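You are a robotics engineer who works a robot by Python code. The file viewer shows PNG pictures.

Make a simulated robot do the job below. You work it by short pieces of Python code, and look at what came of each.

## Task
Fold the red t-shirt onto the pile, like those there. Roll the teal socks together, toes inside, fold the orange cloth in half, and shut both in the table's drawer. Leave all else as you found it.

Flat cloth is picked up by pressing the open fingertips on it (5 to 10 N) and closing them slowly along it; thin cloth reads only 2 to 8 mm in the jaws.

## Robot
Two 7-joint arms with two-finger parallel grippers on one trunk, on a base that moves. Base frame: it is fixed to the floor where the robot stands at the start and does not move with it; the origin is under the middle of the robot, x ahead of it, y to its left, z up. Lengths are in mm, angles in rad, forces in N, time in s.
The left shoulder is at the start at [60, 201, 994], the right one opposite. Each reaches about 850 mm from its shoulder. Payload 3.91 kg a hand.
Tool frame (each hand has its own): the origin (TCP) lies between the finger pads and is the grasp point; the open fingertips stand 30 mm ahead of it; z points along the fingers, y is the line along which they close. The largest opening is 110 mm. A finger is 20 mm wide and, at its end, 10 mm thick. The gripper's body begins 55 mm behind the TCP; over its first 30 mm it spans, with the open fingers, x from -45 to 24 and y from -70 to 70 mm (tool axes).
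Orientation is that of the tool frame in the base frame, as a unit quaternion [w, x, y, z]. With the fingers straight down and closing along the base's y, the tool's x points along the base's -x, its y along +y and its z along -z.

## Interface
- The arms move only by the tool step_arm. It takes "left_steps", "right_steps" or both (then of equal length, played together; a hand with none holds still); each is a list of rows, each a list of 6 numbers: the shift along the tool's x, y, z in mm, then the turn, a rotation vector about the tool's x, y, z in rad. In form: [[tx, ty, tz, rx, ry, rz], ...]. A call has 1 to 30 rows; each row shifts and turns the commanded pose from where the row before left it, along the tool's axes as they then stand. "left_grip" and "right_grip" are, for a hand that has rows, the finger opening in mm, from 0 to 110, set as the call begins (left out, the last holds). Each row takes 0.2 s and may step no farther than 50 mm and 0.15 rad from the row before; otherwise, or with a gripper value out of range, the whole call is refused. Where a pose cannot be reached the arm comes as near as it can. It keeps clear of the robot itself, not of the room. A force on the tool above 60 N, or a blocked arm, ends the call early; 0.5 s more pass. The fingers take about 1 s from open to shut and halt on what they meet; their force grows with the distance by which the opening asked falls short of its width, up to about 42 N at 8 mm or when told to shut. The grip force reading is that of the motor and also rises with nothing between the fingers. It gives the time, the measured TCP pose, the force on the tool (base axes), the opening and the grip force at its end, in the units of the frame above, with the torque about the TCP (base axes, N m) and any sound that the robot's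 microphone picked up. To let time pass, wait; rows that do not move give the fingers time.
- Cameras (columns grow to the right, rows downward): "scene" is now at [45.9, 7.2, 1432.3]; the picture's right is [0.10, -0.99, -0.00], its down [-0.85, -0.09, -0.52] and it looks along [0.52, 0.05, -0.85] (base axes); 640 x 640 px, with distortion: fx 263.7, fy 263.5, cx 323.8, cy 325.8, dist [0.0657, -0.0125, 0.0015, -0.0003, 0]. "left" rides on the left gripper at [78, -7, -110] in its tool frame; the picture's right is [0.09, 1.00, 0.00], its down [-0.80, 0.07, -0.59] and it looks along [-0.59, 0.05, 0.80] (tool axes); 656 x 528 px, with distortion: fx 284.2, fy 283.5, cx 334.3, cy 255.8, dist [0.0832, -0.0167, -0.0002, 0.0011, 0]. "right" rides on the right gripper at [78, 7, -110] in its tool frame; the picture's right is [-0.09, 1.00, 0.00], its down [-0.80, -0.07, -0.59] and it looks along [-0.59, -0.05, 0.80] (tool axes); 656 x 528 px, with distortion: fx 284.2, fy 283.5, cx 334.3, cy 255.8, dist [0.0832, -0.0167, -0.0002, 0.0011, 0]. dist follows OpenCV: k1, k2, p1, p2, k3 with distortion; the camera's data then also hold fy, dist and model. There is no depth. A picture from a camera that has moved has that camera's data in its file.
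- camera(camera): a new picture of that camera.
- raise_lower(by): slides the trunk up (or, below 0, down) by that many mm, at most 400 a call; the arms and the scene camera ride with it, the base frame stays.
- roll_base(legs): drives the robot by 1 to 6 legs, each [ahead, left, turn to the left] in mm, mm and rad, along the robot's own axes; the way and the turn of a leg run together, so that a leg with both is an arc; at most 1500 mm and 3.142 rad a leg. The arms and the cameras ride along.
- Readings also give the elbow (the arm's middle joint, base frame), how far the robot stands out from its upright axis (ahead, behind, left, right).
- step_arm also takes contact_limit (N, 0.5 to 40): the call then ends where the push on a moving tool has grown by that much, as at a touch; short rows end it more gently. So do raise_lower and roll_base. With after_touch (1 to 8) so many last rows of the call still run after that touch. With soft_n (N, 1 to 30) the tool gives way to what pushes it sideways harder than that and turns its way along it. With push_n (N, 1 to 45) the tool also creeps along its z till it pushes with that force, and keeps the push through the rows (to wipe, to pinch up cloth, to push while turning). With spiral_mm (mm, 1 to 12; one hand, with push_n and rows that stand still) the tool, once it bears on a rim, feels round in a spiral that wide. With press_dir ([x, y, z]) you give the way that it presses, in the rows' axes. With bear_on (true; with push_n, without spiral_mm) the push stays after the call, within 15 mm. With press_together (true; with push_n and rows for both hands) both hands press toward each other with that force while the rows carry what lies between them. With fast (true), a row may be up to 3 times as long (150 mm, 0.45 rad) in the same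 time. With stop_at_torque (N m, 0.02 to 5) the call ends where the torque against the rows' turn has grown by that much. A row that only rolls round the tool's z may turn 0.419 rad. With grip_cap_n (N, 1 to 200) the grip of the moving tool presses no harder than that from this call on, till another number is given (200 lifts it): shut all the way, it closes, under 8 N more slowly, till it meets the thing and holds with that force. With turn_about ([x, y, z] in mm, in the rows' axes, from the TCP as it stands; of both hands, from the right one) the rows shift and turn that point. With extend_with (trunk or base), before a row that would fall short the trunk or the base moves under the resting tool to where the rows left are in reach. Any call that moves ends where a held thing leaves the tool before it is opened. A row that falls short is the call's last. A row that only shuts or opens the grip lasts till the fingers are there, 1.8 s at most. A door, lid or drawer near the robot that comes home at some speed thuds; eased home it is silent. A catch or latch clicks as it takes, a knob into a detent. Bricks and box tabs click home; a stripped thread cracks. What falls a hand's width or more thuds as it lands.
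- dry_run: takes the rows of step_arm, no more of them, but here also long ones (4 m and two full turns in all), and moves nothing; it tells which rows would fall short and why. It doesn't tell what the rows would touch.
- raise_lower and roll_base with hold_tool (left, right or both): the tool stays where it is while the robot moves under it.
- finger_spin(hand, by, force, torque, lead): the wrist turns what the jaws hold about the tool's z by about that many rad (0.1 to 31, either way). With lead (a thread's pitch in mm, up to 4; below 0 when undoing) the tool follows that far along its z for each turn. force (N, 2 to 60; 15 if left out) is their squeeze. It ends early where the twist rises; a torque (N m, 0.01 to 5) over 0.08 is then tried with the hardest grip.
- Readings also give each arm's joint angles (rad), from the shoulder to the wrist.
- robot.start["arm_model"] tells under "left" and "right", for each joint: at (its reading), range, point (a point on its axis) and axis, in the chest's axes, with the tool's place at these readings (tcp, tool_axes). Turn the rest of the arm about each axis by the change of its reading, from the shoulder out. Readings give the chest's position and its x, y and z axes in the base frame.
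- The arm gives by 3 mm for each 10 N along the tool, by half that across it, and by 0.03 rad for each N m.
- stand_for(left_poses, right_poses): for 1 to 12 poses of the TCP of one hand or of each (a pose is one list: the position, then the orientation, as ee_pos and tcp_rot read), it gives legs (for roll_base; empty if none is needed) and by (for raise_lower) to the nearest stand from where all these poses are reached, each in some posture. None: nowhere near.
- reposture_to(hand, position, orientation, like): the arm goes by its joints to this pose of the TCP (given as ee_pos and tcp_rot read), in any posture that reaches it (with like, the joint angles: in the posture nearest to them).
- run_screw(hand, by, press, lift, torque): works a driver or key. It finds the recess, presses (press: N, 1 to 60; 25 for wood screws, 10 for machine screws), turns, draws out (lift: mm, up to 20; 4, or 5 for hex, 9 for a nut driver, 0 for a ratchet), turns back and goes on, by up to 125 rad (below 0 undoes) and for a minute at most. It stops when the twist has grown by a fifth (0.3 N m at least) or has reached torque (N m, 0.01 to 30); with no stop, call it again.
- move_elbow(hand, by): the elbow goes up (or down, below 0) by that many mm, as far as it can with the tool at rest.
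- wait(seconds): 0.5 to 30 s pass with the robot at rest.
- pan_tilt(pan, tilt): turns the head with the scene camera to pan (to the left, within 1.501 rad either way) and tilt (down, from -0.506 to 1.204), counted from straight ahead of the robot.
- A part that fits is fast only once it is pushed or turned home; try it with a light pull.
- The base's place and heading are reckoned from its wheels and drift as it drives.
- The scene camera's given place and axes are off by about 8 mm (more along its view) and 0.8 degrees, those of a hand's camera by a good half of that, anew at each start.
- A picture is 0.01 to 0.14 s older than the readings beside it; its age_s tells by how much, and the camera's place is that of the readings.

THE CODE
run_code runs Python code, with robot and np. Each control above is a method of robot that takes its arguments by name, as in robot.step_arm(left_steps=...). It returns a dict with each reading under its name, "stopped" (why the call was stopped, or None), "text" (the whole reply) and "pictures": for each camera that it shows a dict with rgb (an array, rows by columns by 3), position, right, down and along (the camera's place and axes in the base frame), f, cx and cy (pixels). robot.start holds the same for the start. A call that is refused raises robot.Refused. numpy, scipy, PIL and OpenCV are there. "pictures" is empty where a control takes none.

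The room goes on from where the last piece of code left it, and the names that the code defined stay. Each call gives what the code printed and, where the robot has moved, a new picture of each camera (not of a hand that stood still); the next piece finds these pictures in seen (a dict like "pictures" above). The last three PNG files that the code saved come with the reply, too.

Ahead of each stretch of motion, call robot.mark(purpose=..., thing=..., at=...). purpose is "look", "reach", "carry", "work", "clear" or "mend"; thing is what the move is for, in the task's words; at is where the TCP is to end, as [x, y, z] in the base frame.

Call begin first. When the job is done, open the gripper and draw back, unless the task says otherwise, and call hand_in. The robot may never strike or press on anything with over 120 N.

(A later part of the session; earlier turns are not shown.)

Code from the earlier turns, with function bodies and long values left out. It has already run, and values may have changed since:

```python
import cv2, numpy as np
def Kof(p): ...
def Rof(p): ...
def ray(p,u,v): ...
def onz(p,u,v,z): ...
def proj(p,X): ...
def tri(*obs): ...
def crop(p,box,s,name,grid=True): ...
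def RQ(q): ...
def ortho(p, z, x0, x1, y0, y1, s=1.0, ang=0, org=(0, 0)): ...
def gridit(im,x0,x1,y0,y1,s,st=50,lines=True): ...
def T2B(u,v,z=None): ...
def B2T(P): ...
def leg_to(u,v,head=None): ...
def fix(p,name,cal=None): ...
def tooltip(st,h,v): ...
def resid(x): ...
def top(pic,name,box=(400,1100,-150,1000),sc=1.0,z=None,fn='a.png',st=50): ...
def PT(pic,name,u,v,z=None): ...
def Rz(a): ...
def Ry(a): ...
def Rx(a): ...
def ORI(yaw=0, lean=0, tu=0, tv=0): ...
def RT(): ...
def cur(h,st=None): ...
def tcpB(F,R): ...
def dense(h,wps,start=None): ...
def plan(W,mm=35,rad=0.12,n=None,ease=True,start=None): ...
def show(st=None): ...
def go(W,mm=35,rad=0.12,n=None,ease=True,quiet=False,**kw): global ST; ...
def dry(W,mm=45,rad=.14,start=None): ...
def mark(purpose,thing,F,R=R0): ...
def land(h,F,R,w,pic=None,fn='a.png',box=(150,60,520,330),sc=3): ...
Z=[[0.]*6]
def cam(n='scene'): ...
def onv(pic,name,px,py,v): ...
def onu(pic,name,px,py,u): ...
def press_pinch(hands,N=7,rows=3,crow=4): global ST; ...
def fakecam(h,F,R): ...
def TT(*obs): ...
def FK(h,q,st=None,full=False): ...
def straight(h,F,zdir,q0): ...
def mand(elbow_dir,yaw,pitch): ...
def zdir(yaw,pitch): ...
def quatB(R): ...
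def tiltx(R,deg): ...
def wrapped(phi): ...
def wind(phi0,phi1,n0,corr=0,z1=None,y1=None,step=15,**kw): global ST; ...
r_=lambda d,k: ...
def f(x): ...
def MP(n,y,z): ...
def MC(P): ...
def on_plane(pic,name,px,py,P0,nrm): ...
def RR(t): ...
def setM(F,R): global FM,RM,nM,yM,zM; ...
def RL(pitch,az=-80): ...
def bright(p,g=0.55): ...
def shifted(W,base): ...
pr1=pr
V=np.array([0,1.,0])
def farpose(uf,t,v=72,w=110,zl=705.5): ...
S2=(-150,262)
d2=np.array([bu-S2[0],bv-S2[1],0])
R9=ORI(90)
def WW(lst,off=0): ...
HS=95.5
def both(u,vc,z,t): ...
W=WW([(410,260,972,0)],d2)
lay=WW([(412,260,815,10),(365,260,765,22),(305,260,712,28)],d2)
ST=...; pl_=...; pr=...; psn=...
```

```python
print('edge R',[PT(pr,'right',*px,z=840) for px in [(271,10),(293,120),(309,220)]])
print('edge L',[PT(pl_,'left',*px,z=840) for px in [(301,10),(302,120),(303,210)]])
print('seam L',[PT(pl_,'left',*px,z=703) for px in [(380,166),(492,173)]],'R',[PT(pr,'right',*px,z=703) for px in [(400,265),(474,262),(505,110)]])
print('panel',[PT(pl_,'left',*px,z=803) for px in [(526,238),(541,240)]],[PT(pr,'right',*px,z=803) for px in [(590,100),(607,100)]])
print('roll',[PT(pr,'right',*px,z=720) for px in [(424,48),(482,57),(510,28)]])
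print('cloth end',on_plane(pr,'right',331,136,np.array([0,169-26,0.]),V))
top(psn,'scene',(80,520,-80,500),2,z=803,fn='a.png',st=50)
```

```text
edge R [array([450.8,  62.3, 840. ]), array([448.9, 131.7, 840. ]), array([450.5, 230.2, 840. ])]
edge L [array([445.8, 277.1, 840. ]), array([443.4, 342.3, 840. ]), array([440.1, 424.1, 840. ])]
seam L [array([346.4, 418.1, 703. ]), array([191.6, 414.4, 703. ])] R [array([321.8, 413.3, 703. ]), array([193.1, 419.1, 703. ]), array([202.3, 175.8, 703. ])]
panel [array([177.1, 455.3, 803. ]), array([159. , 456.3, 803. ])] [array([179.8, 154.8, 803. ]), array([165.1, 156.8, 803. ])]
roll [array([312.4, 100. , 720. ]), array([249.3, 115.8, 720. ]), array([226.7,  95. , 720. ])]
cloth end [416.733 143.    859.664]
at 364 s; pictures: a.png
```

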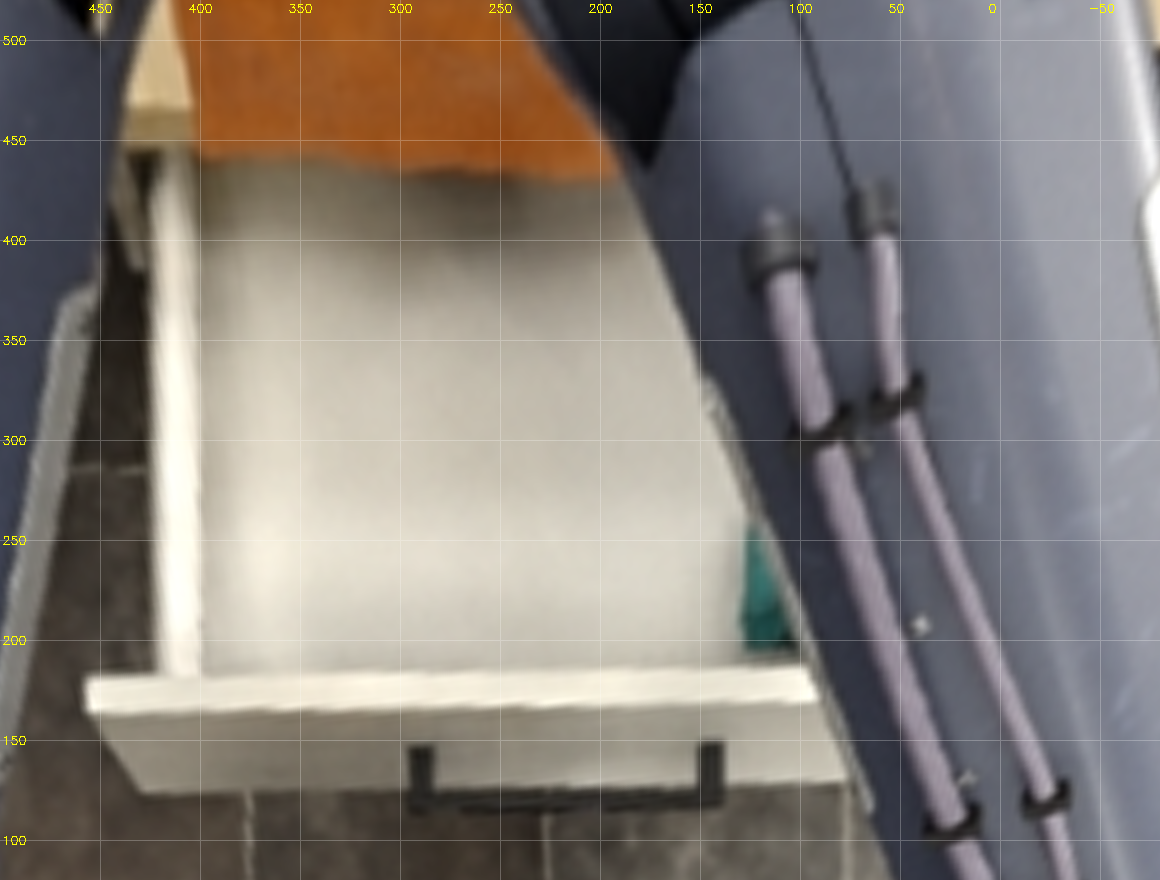

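```python
HS=95.8
W=WW([(414,263.5,880,5),(412,263.5,824,12),(393,263.5,807,16),(355,263.5,772,21),(320,263.5,738,24),(296,263.5,716,25)])
dry(W)
mark('carry','orange cloth',*W['right'][-1])
Wa={h:w[:2] for h,w in W.items()}; Wb={h:w[2:] for h,w in W.items()}
pa=plan(W,mm=17,rad=0.08); print(len(pa['left_steps']))
go(W,mm=17,rad=0.08)
pr=cam('right'); pl_=cam('left'); psn=cam('scene')
```

```text
8 every row is in reach
20
left tip [296.5 358.9 715.5] z [ 0.43 -0.   -0.91] y [-0.91  0.   -0.43] w 4.4 gf 25.5 F [0.1 0.  1. ] q [-0.27  1.36 -0.16  1.94 -2.64  0.58 -1.87]
right tip [295.3 168.  716.3] z [ 0.42  0.   -0.91] y [-0.91  0.   -0.42] w 4.8 gf 24.1 F [0.3 0.  0.2] q [-0.11  1.34 -0.03  1.96 -2.57  0.65  1.06]
t 370.1 stopped None base [-146.216  267.317   -0.389] trunk [-582.0, 8.0]
["left joints allow a turn about the tool's z of: [1.571, -6.283]", "right joints allow a turn about the tool's z of: [3.316, -4.538]"]
at 370 s; pictures: scene, right, left
```

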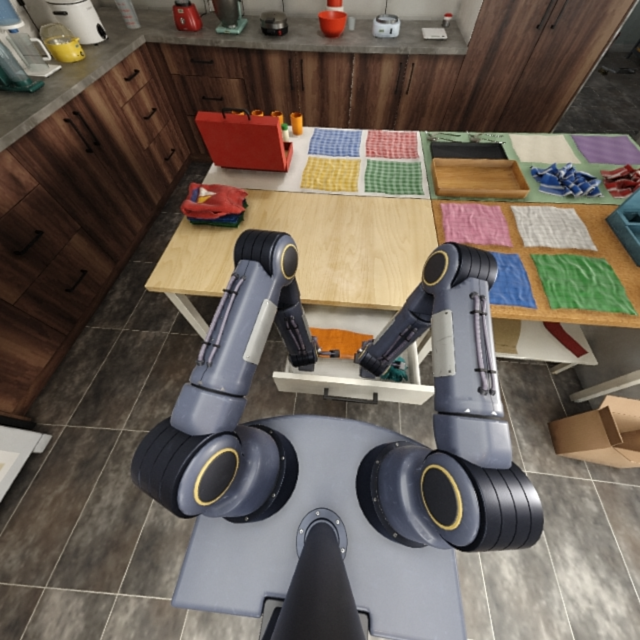

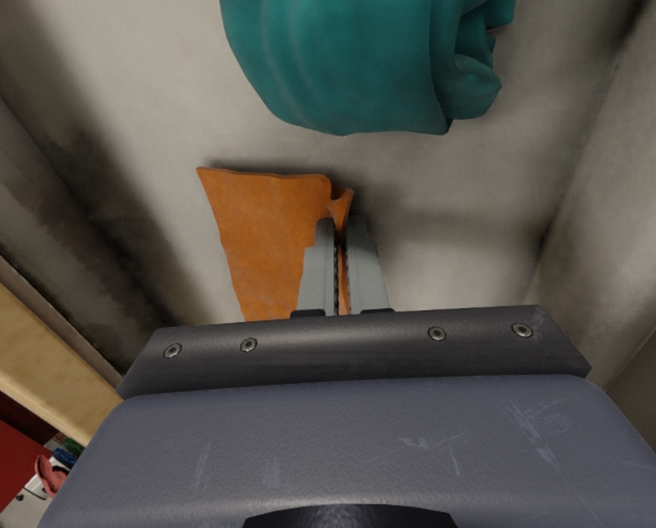

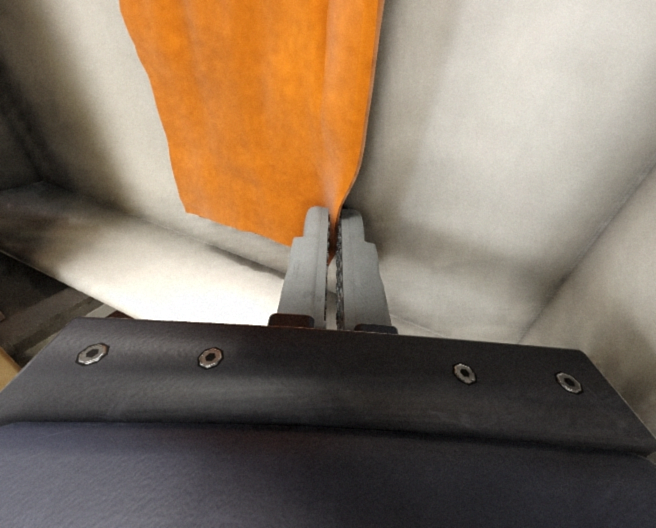

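```python
W=WW([(284,263.5,735,25),(258,263.5,790,22),(245,263.5,850,15)])
mark('clear','orange cloth',*W['right'][-1])
ST=robot.step_arm(left_steps=Z,right_steps=Z,left_grip=22,right_grip=22,grip_cap_n=200)
go(W,mm=18,rad=0.08)
pr=cam('right'); pl_=cam('left'); psn=cam('scene')
top(pr,'right',(190,500,-10,430),2.2,z=708,fn='a.png',st=20)
top(pl_,'left',(190,500,-10,430),2.2,z=708,fn='b.png',st=20)
crop(psn,(265,290,445,420),6,'c.png')
```

```text
left tip [244.9 359.6 849.7] z [ 0.26  0.   -0.97] y [-0.97 -0.   -0.26] w 22.6 gf 0.0 F [-0.2  0.2  0.3] q [-0.7   0.95 -0.45  2.19 -2.29  0.08 -2.04]
right tip [244.7 168.1 850.1] z [ 0.26 -0.   -0.97] y [-0.97 -0.   -0.26] w 21.8 gf 0.0 F [ 0.1 -0.2 -0.1] q [-0.57  0.9  -0.32  2.21 -1.95  0.18  0.71]
t 373.4 stopped None base [-146.216  267.317   -0.389] trunk [-582.0, 8.0]
["left joints allow a turn about the tool's z of: [1.571, -5.934]", "right joints allow a turn about the tool's z of: [2.618, -4.538]"]
at 373 s; pictures: scene, right, left, a.png, b.png, c.png
```

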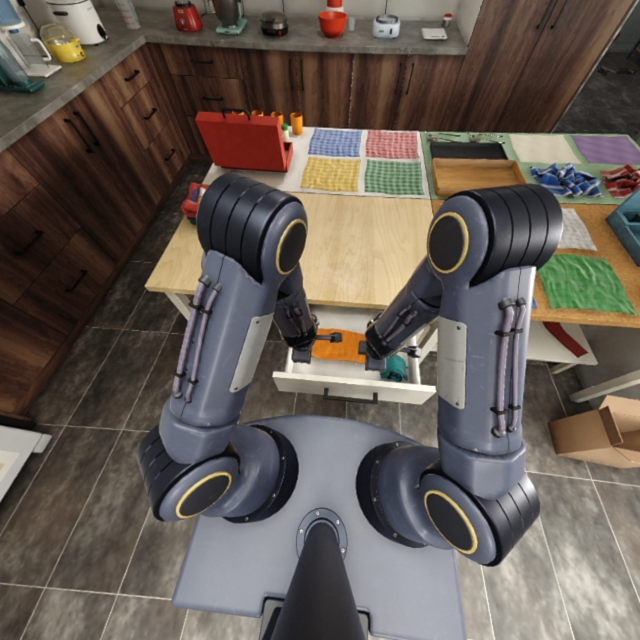

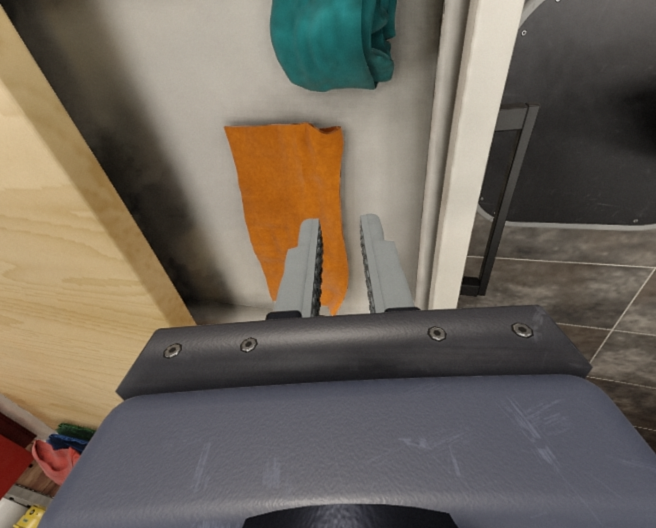

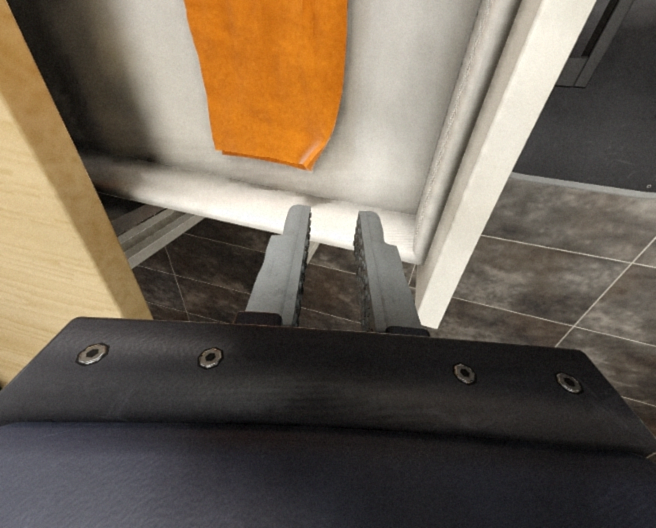

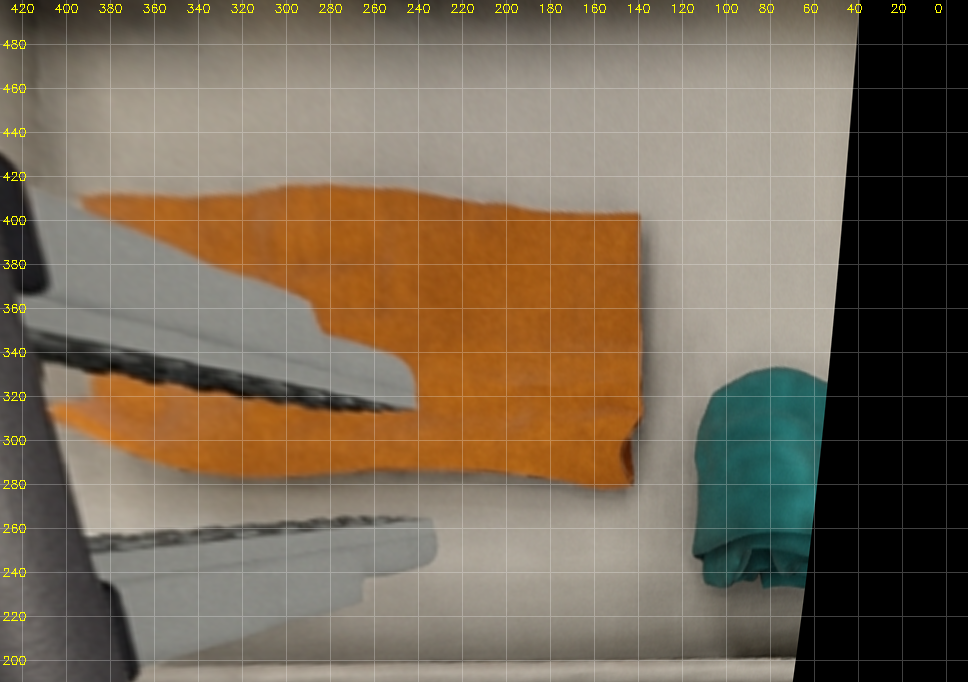

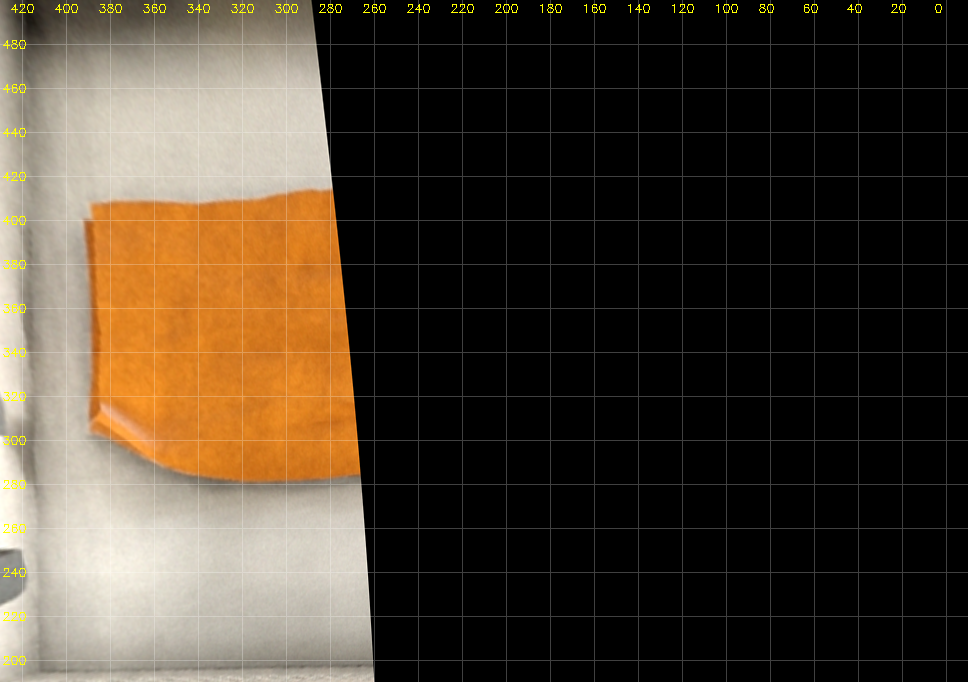

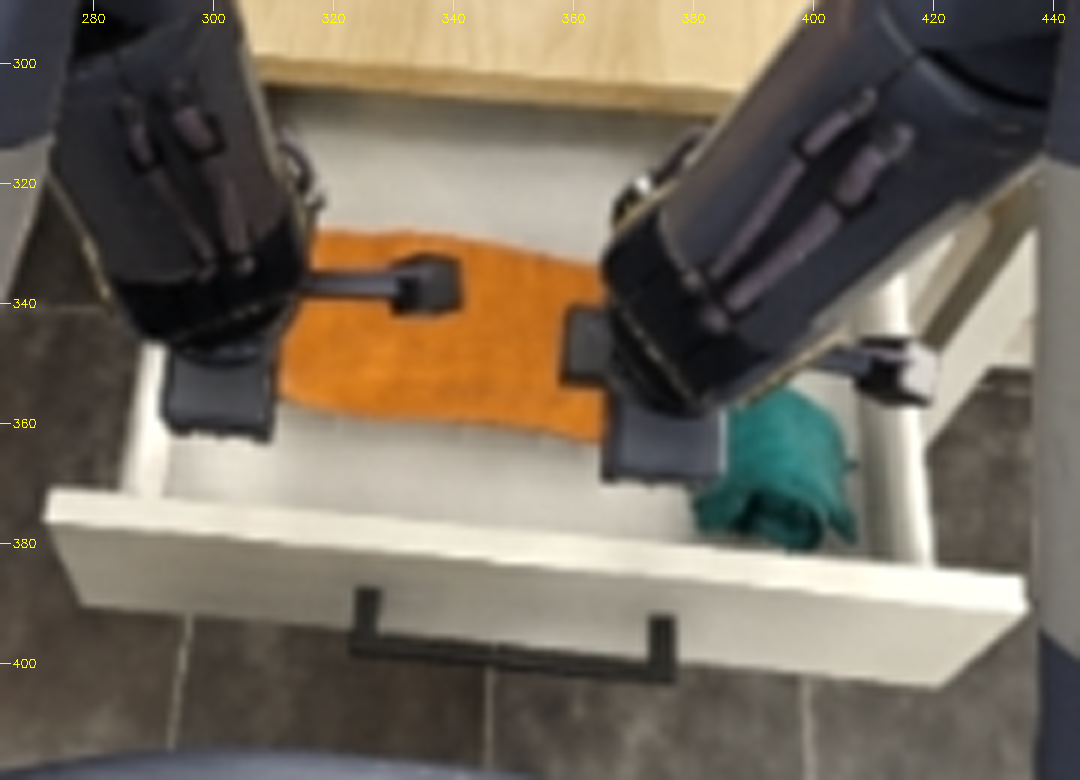

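```python
crop(pl_,(200,100,360,200),7,'a.png'); crop(pr,(300,270,380,330),12,'b.png'); crop(bright(pr,.7),(450,90,560,310),4.5,'c.png')
```

```text
at 373 s; pictures: a.png, b.png, c.png
```

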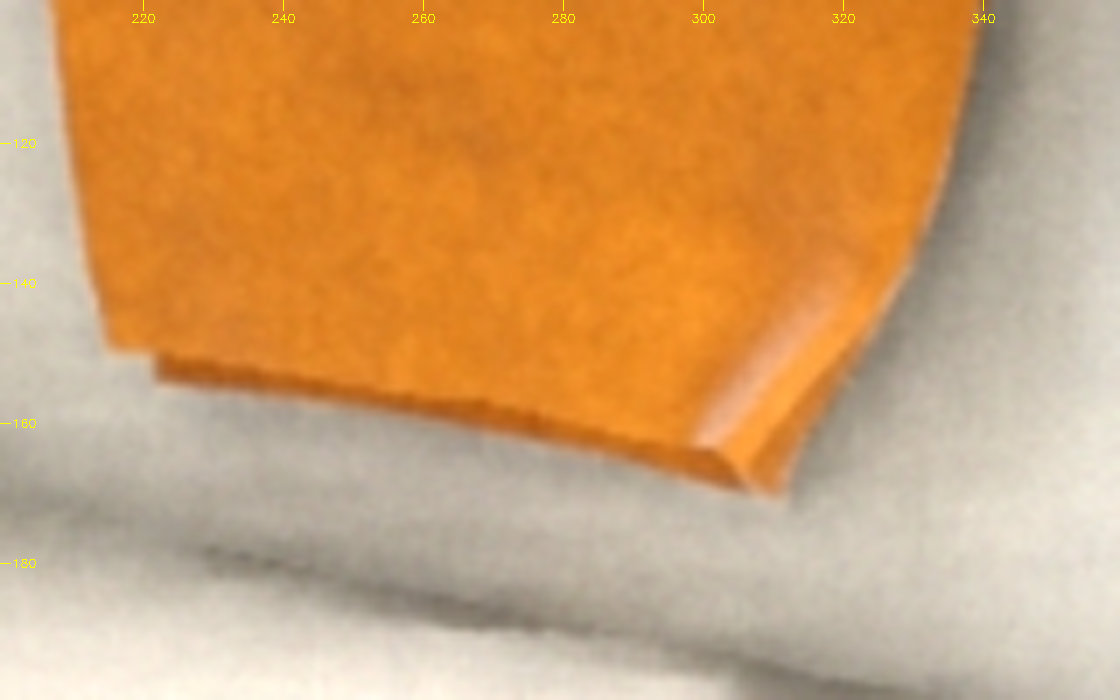

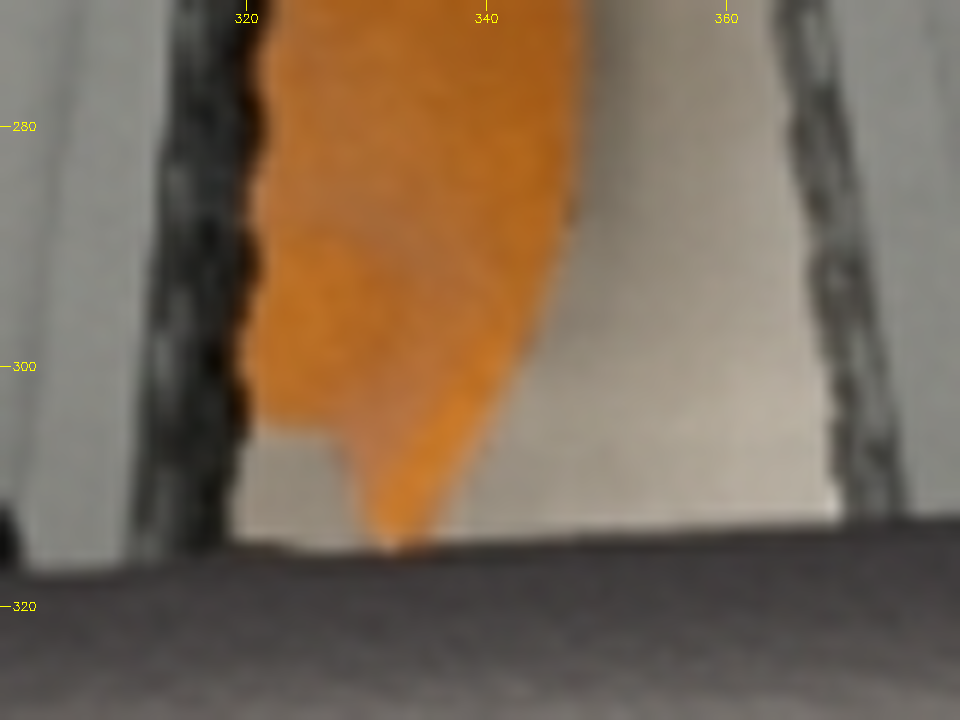

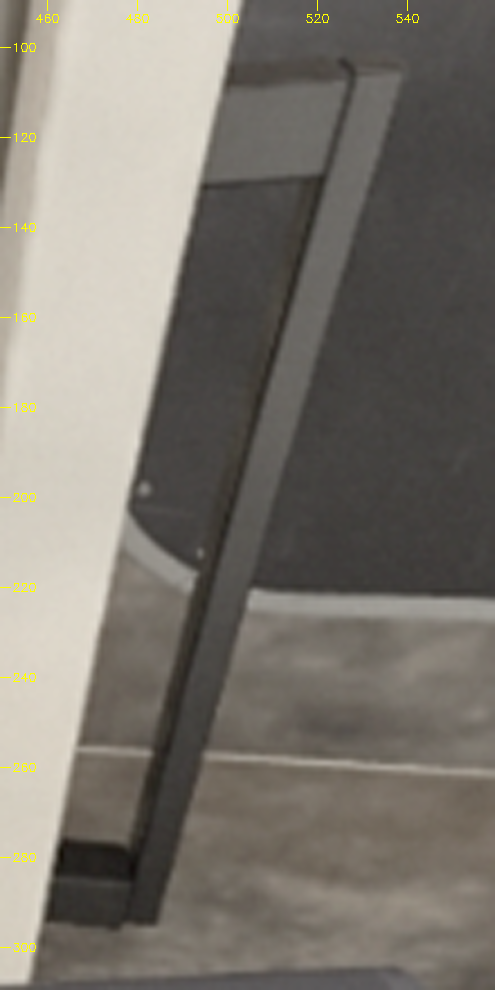

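```python
print('loop',TT((pl_,'left',307,169.5),(pr,'right',333,315.5)))
print('bar front top',PT(pr,'right',538.5,105.5,z=750.5),PT(pr,'right',484.5,295,z=750.5),'rear top',PT(pr,'right',528.5,106,z=750.5),PT(pr,'right',477.5,295,z=750.5))
print('left cam',PT(pl_,'left',586,87,z=750.5))
print('panel outer top',PT(pr,'right',502,100,z=803),PT(pr,'right',458,300,z=803))
print('table edge',[PT(pr,'right',*px,z=840) for px in [(10,90),(90,205),(165,310)]])
```

```text
loop (array([301.7, 380. , 731.8]), [1.5, 1.5])
bar front top [138.  128.  750.5] [134.5 294.4 750.5] rear top [143.4 127.9 750.5] [140.4 295.4 750.5]
left cam [132.5 296.8 750.5]
panel outer top [169.3 113.9 803. ] [167.2 255.4 803. ]
table edge [array([441.9,  91.7, 840. ]), array([441.6, 165. , 840. ]), array([436. , 278.2, 840. ])]
at 373 s; pictures: none, as the robot has not moved
```

```python
def push(u,t,z=786):
    R=ORI(90,0,t); K=np.array([u,211+0.018*(u-168),z]); return K+R[:,1]*11.5,R
Rs=ORI(90,0,10)
Wa={'left':[((300,368,790),Rs),((334,375,745),Rs),((330,376,715.5),Rs)],'right':[((195,180,850),ORI(90,0,10)),((150,200,840),ORI(90,0,8)),(push(152,8)[0]+[0,0,25],ORI(90,0,8))]}
Wb={'left':[((305,376,714.5),Rs),((274,376,714.5),Rs)],'right':[Wa['right'][-1]]*2}
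Wc={'left':[((266,376,750),Rs),((275,400,860),Rs),((330,480,950),ORI(70,0,5))],'right':[Wa['right'][-1],push(154,8),push(160,8)]}
Wd={'right':[push(260,22),push(360,38),push(435,45),push(462,45)],'left':[Wc['left'][-1]]*4}
dry({h:Wa[h]+Wb[h]+Wc[h]+Wd[h] for h in('left','right')})
```

```text
20 every row is in reach
at 373 s; pictures: scene
```

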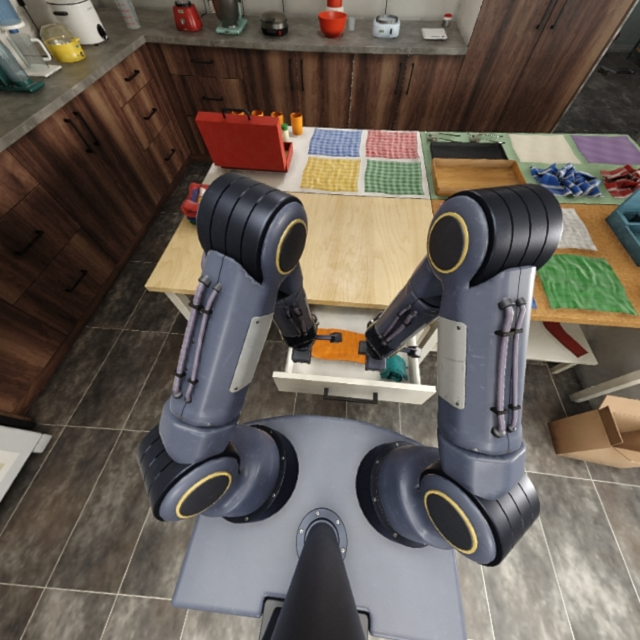

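```python
Wab={'left':[((300,368,790),Rs),((334,375,745),Rs),((328,376,714.5),Rs)],'right':Wa['right']}
mark('work','orange cloth',(274,376,713),Rs)
go(Wab,mm=22,left_grip=2,right_grip=3)
go({'left':[((305,376,713),Rs),((276,376,713),Rs),((266,376,735),Rs),((268,385,800),Rs)]},mm=12)
pl_=cam('left'); pr=cam('right')
top(pl_,'left',(190,500,190,430),3,z=708,fn='b.png',st=20)
top(pr,'right',(190,500,-10,430),2.2,z=708,fn='a.png',st=20)
```

```text
left tip [328.2 376.1 714.9] z [ 0.17 -0.   -0.98] y [-0.98  0.   -0.17] w 0.0 gf 28.9 F [0.2 0.3 0.8] q [-0.42  1.36 -0.44  1.7  -2.32 -0.06 -2.09]
right tip [141.6 209.9 809.5] z [ 0.14  0.   -0.99] y [-0.99 -0.   -0.14] w 3.3 gf 0.0 F [ 0.1 -0.3 -0.4] q [-0.51  1.06 -0.03  2.33 -2.1   0.41  1.06]
t 376.3 stopped None base [-146.216  267.317   -0.389] trunk [-582.0, 8.0]
["left joints allow a turn about the tool's z of: [1.396, -5.585]", "right joints allow a turn about the tool's z of: [0.698, -4.014]"]
left tip [268.3 384.8 799.9] z [ 0.17 -0.   -0.99] y [-0.99  0.   -0.17] w 0.0 gf 28.8 F [-0.2  0.2  0.6] q [-0.52  1.08 -0.44  2.04 -2.31 -0.   -2.13]
right tip [141.5 209.8 809. ] z [ 0.14  0.   -0.99] y [-0.99 -0.   -0.14] w 3.3 gf 0.0 F [-0.1 -0.1 -0.5] q [-0.51  1.07 -0.02  2.33 -2.11  0.41  1.06]
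t 379.3 stopped None base [-146.216  267.317   -0.389] trunk [-582.0, 8.0]
["left joints allow a turn about the tool's z of: [1.396, -6.283]"]
at 379 s; pictures: scene, right, left, b.png, a.png
```

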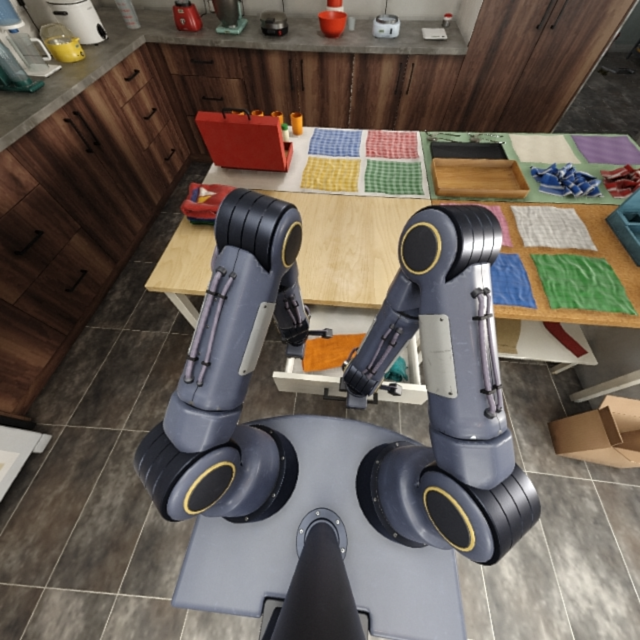

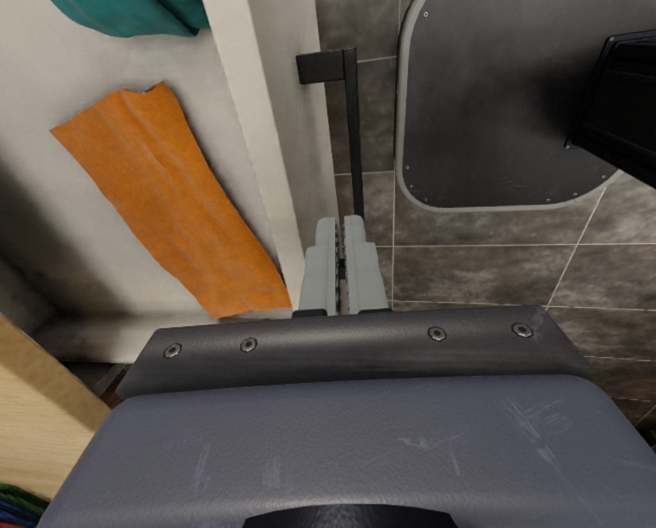

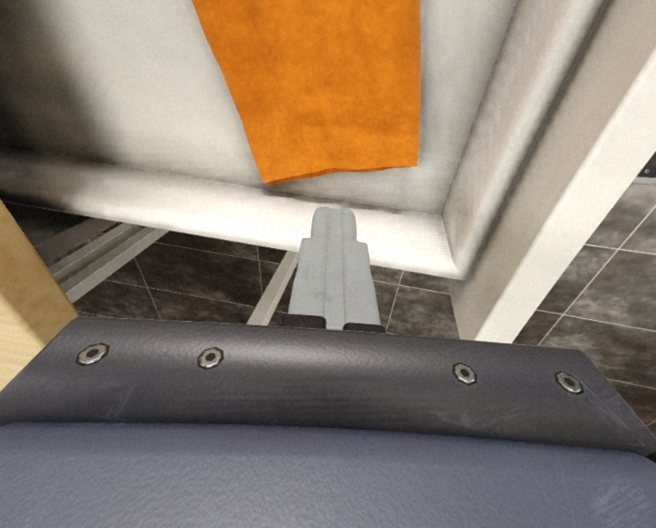

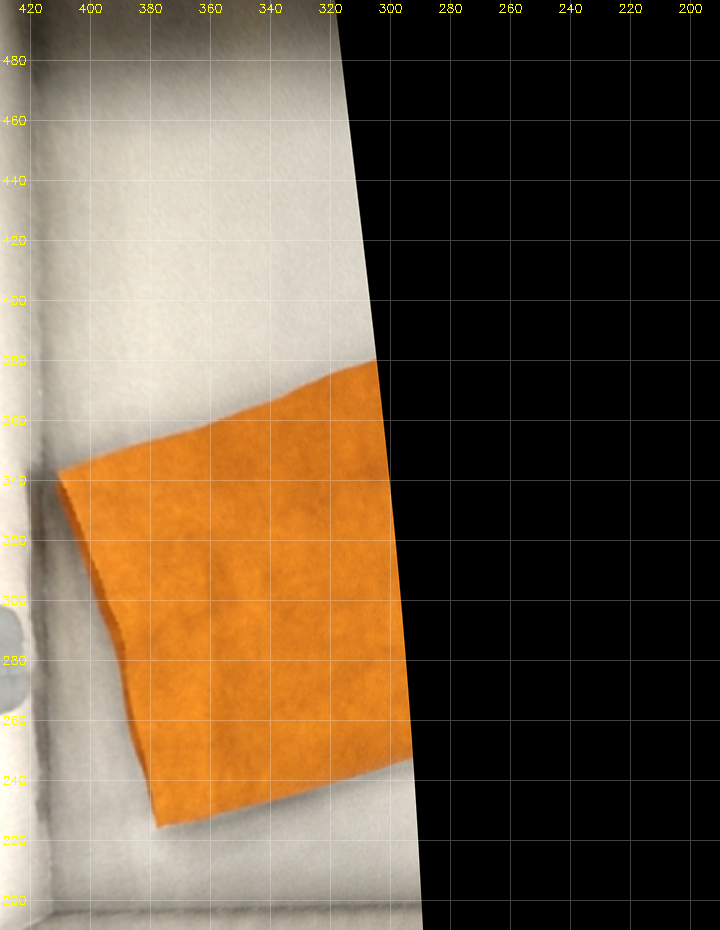

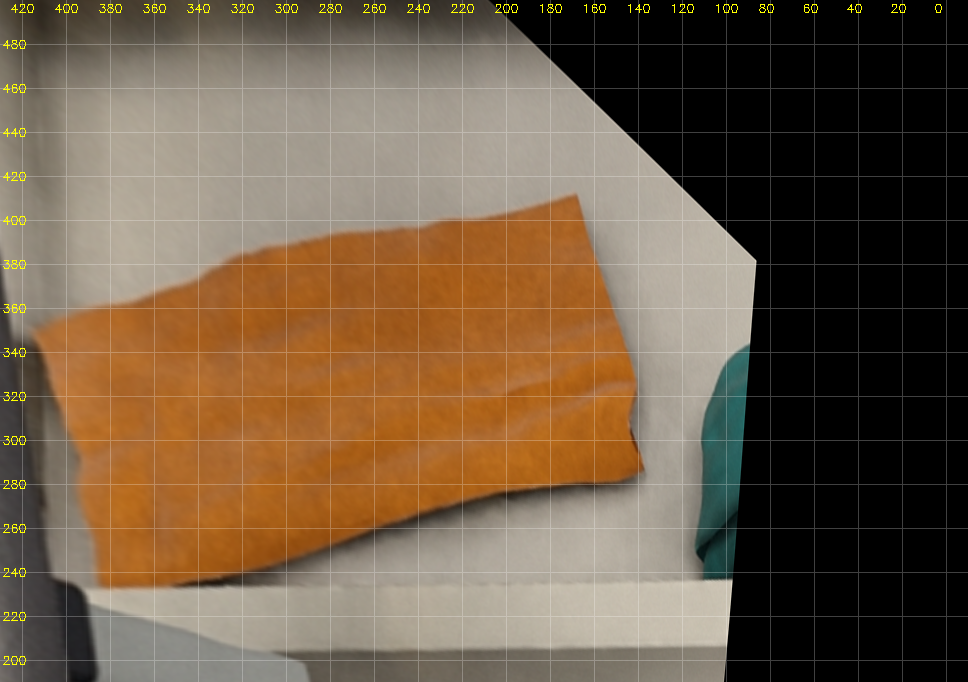

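```python
Wc={'left':[((280,405,875),Rs),((330,490,960),ORI(70,0,5))],'right':[push(153,8),push(161,8)]}
Wd={'right':[push(260,22),push(360,38),push(438,45)]}
dry({'left':Wc['left']+[Wc['left'][-1]]*4,'right':Wc['right']+Wd['right']+[push(468,45)]})
mark('reach',"table's drawer",*Wc['right'][-1])
go(Wc,mm=35,left_grip=80)
psn=cam('scene'); crop(psn,(265,290,445,420),6,'c.png')
```

```text
13 every row is in reach
left tip [329.4 490.7 960.5] z [ 0.09  0.   -1.  ] y [-0.94  0.34 -0.08] w 79.5 gf 0.1 F [-0.1 -0.4  0.5] q [-0.73  0.84 -1.05  1.83 -2.59 -0.74 -2.42]
right tip [149.5 210.9 784.1] z [ 0.13  0.   -0.99] y [-0.99 -0.   -0.13] w 3.3 gf 0.1 F [ 0.2 -0.4 -0.2] q [-0.45  1.15 -0.02  2.27 -2.16  0.43  1.07]
t 381.4 stopped None base [-146.216  267.317   -0.389] trunk [-582.0, 8.0]
["left joints allow a turn about the tool's z of: [0.698, -3.491]", "right joints allow a turn about the tool's z of: [0.873, -4.189]"]
at 381 s; pictures: scene, right, left, c.png
```

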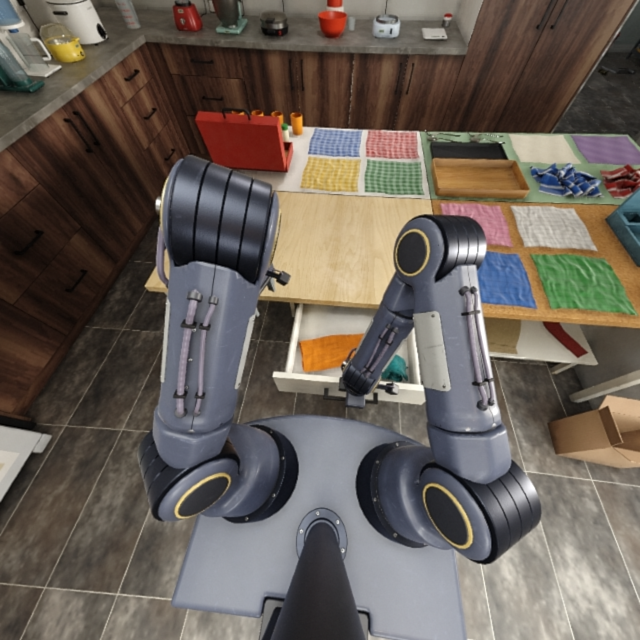

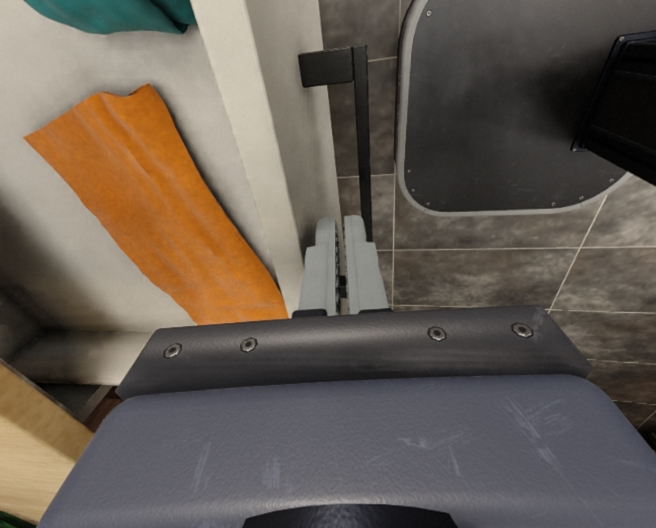

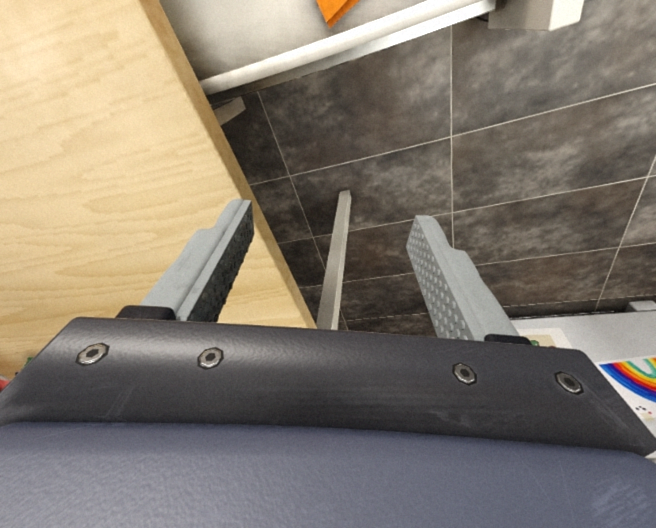

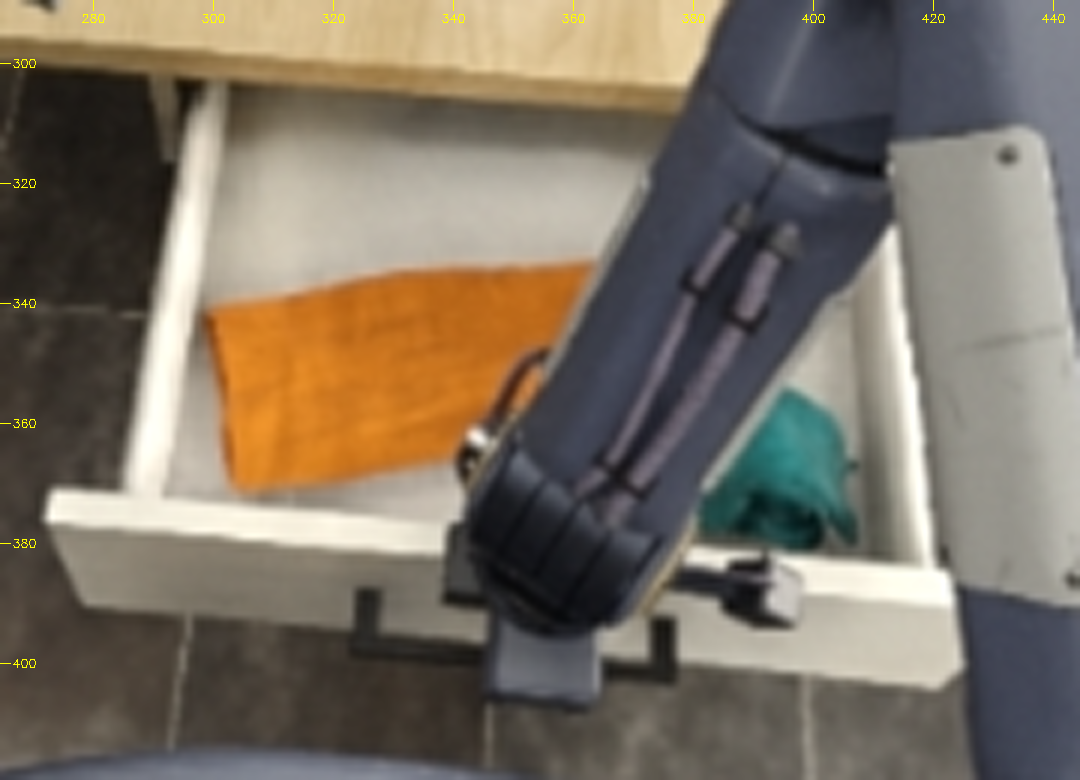

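```python
mark('work',"table's drawer",*push(460,45))
pl=plan({'right':[push(260,22),push(360,38),push(438,45)]},mm=17,rad=0.08)['right_steps']
# gentler start: split the first two rows
rows=[]
for i,r in enumerate(pl):
    rows+= [[x/2 for x in r]]*2 if i<2 else [r]
print(len(rows))
ST=robot.step_arm(right_steps=rows); show()
if not ST['stopped']:
    go({'right':[push(472,45)]},mm=4,ease=False,contact_limit=10)
    print(ST['text'][-400:])
```

```text
19
left tip [329.5 490.8 960. ] z [ 0.09  0.   -1.  ] y [-0.94  0.34 -0.09] w 79.5 gf 0.0 F [0.  0.2 0.4] q [-0.73  0.84 -1.05  1.83 -2.59 -0.74 -2.42]
right tip [430.3 214.9 778.7] z [ 0.71 -0.01 -0.7 ] y [-0.7  -0.   -0.71] w 3.3 gf 0.1 F [-1.9  0.4 -1.5] q [-0.3   1.34 -0.1   1.72 -2.56  0.73  1.13]
t 385.6 stopped None base [-146.216  267.317   -0.389] trunk [-582.0, 8.0]
["right joints allow a turn about the tool's z of: [3.142, -4.887]"]
left tip [329.4 490.7 960.2] z [ 0.09  0.   -1.  ] y [-0.94  0.34 -0.08] w 79.5 gf 0.1 F [ 0.2 -0.   0.3] q [-0.73  0.84 -1.05  1.83 -2.59 -0.74 -2.42]
right tip [449.1 215.2 778. ] z [ 0.71 -0.   -0.71] y [-0.71  0.   -0.71] w 3.3 gf 0.1 F [-2.5 -0.8 -0.1] q [-0.28  1.34 -0.1   1.65 -2.54  0.67  1.1 ]
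t 387.8 stopped stopped in row 8 (right hand): the force on the tool changed by as much as was asked; the commanded pose now lies on the row's line, as far along as the tool got base [-146.124  267.355   -0.389] trunk [-581.0, 9.0]
["right joints allow a turn about the tool's z of: [3.142, -4.887]", 'heard: click', "stopped in row 8 (right hand): the force on the tool changed by as much as was asked; the commanded pose now lies on the row's line, as far along as the tool got"]
g: [-32.9, 302.9, -0.389]
stands out: [600.0, 290.0, 300.0, 290.0]
chest position: [-32.0, 301.4, 1137.0]
chest axes: [[0.926, -0.3776, -0.0021], [0.3776, 0.926, -0.0002], [0.002, -0.0006, 1.0]]
head pan, tilt: [0.099, 1.023]
heard: click
stopped in row 8 (right hand): the force on the tool changed by as much as was asked; the commanded pose now lies on the row's line, as far along as the tool got
at 388 s; pictures: scene, right
```

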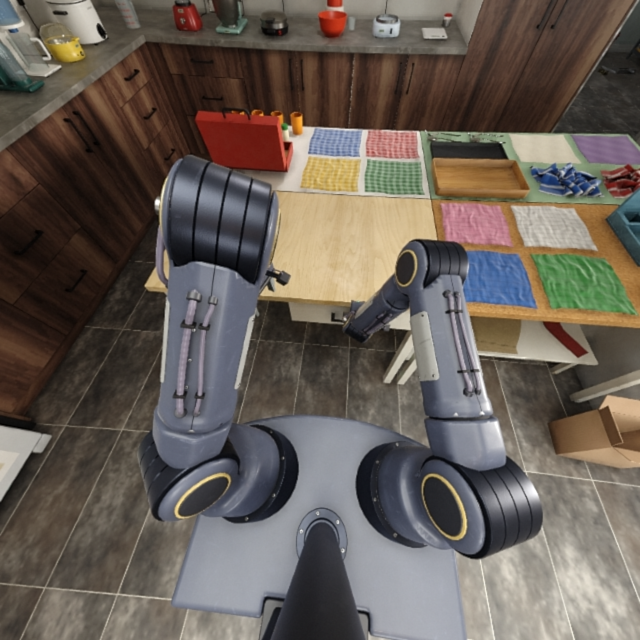

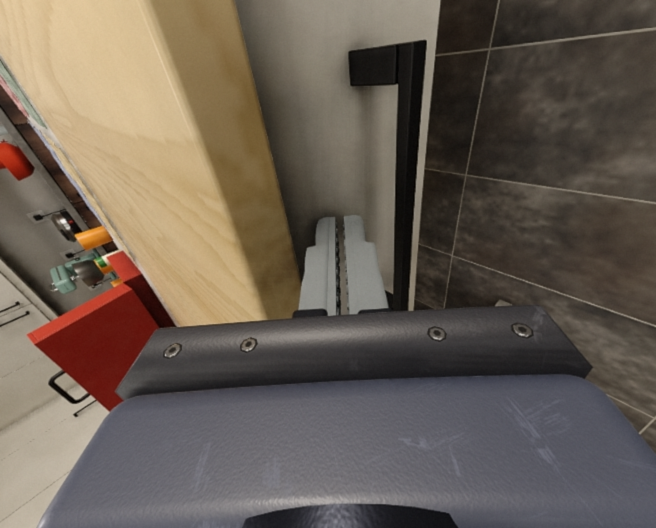

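```python
pr=cam('right'); crop(bright(pr,.8),(120,0,460,330),3,'a.png')
for z in (750,751.5):
    print(z,'root',PT(pr,'right',349,50.5,z=z),'bar rear top',PT(pr,'right',397,43,z=z),'front top',PT(pr,'right',413,41.5,z=z))
print('edge now',[PT(pr,'right',*px,z=840) for px in [(150,5),(200,135),(262,300)]])
print('edge before',[PT(pr1,'right',*px,z=840) for px in [(262,0),(285,130),(303,230)]])
```

```text
750 root [462.2 132.9 750. ] bar rear top [435.3 132.2 750. ] front top [427.7 132.3 750. ]
751.5 root [460.8 132.9 751.5] bar rear top [434.2 132.1 751.5] front top [426.7 132.3 751.5]
edge now [array([440.3, 119.1, 840. ]), array([439.7, 146.6, 840. ]), array([437.1, 213.2, 840. ])]
edge before [array([442.9,  89.7, 840. ]), array([443.8, 165. , 840. ]), array([444.1, 260.1, 840. ])]
at 388 s; pictures: a.png
```

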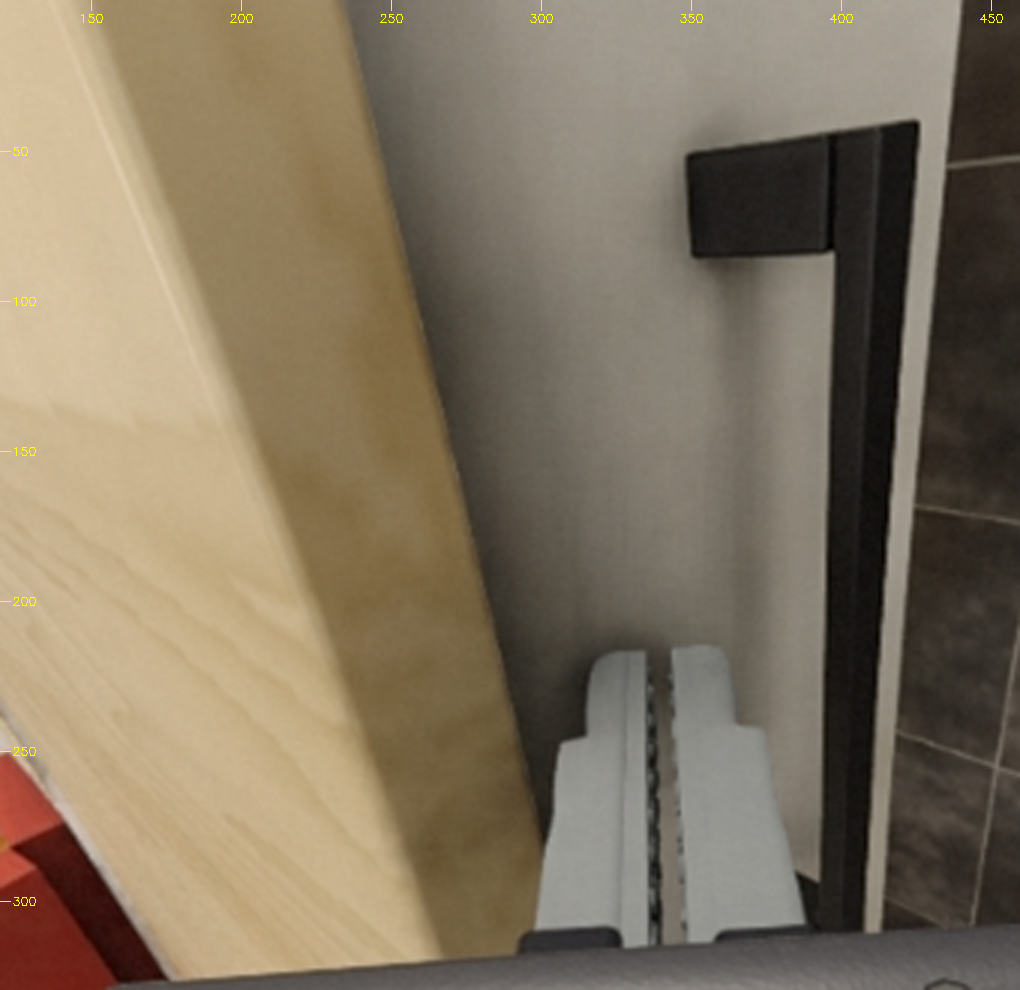

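```python
Fr,Rr=cur('right')
W={'right':[(Fr-55*Rr[:,2],Rr),((330,90,940),ORI(70,0,12))]}
mark('clear',"table's drawer",*W['right'][-1])
go({'right':W['right'][:1]},mm=28,quiet=True)
go({'right':W['right'][1:]},mm=35,right_grip=80)
psn=cam('scene'); crop(psn,(130,90,480,400),3,'a.png')
pl_=cam('left')
```

```text
left tip [329.6 490.5 960. ] z [ 0.09  0.   -1.  ] y [-0.94  0.34 -0.09] w 79.5 gf 0.1 F [0.1 0.  0.4] q [-0.73  0.84 -1.05  1.82 -2.59 -0.74 -2.42]
right tip [329.9  89.2 939.8] z [ 0.21  0.   -0.98] y [-0.92  0.34 -0.19] w 79.5 gf 0.1 F [ 0.3 -0.2 -0.3] q [-0.92  1.03 -1.2   1.94 -2.12 -0.68  1.15]
t 391.0 stopped None base [-146.216  267.317   -0.389] trunk [-581.0, 9.0]
["right joints allow a turn about the tool's z of: [1.92, -4.712]"]
at 391 s; pictures: scene, right, a.png
```

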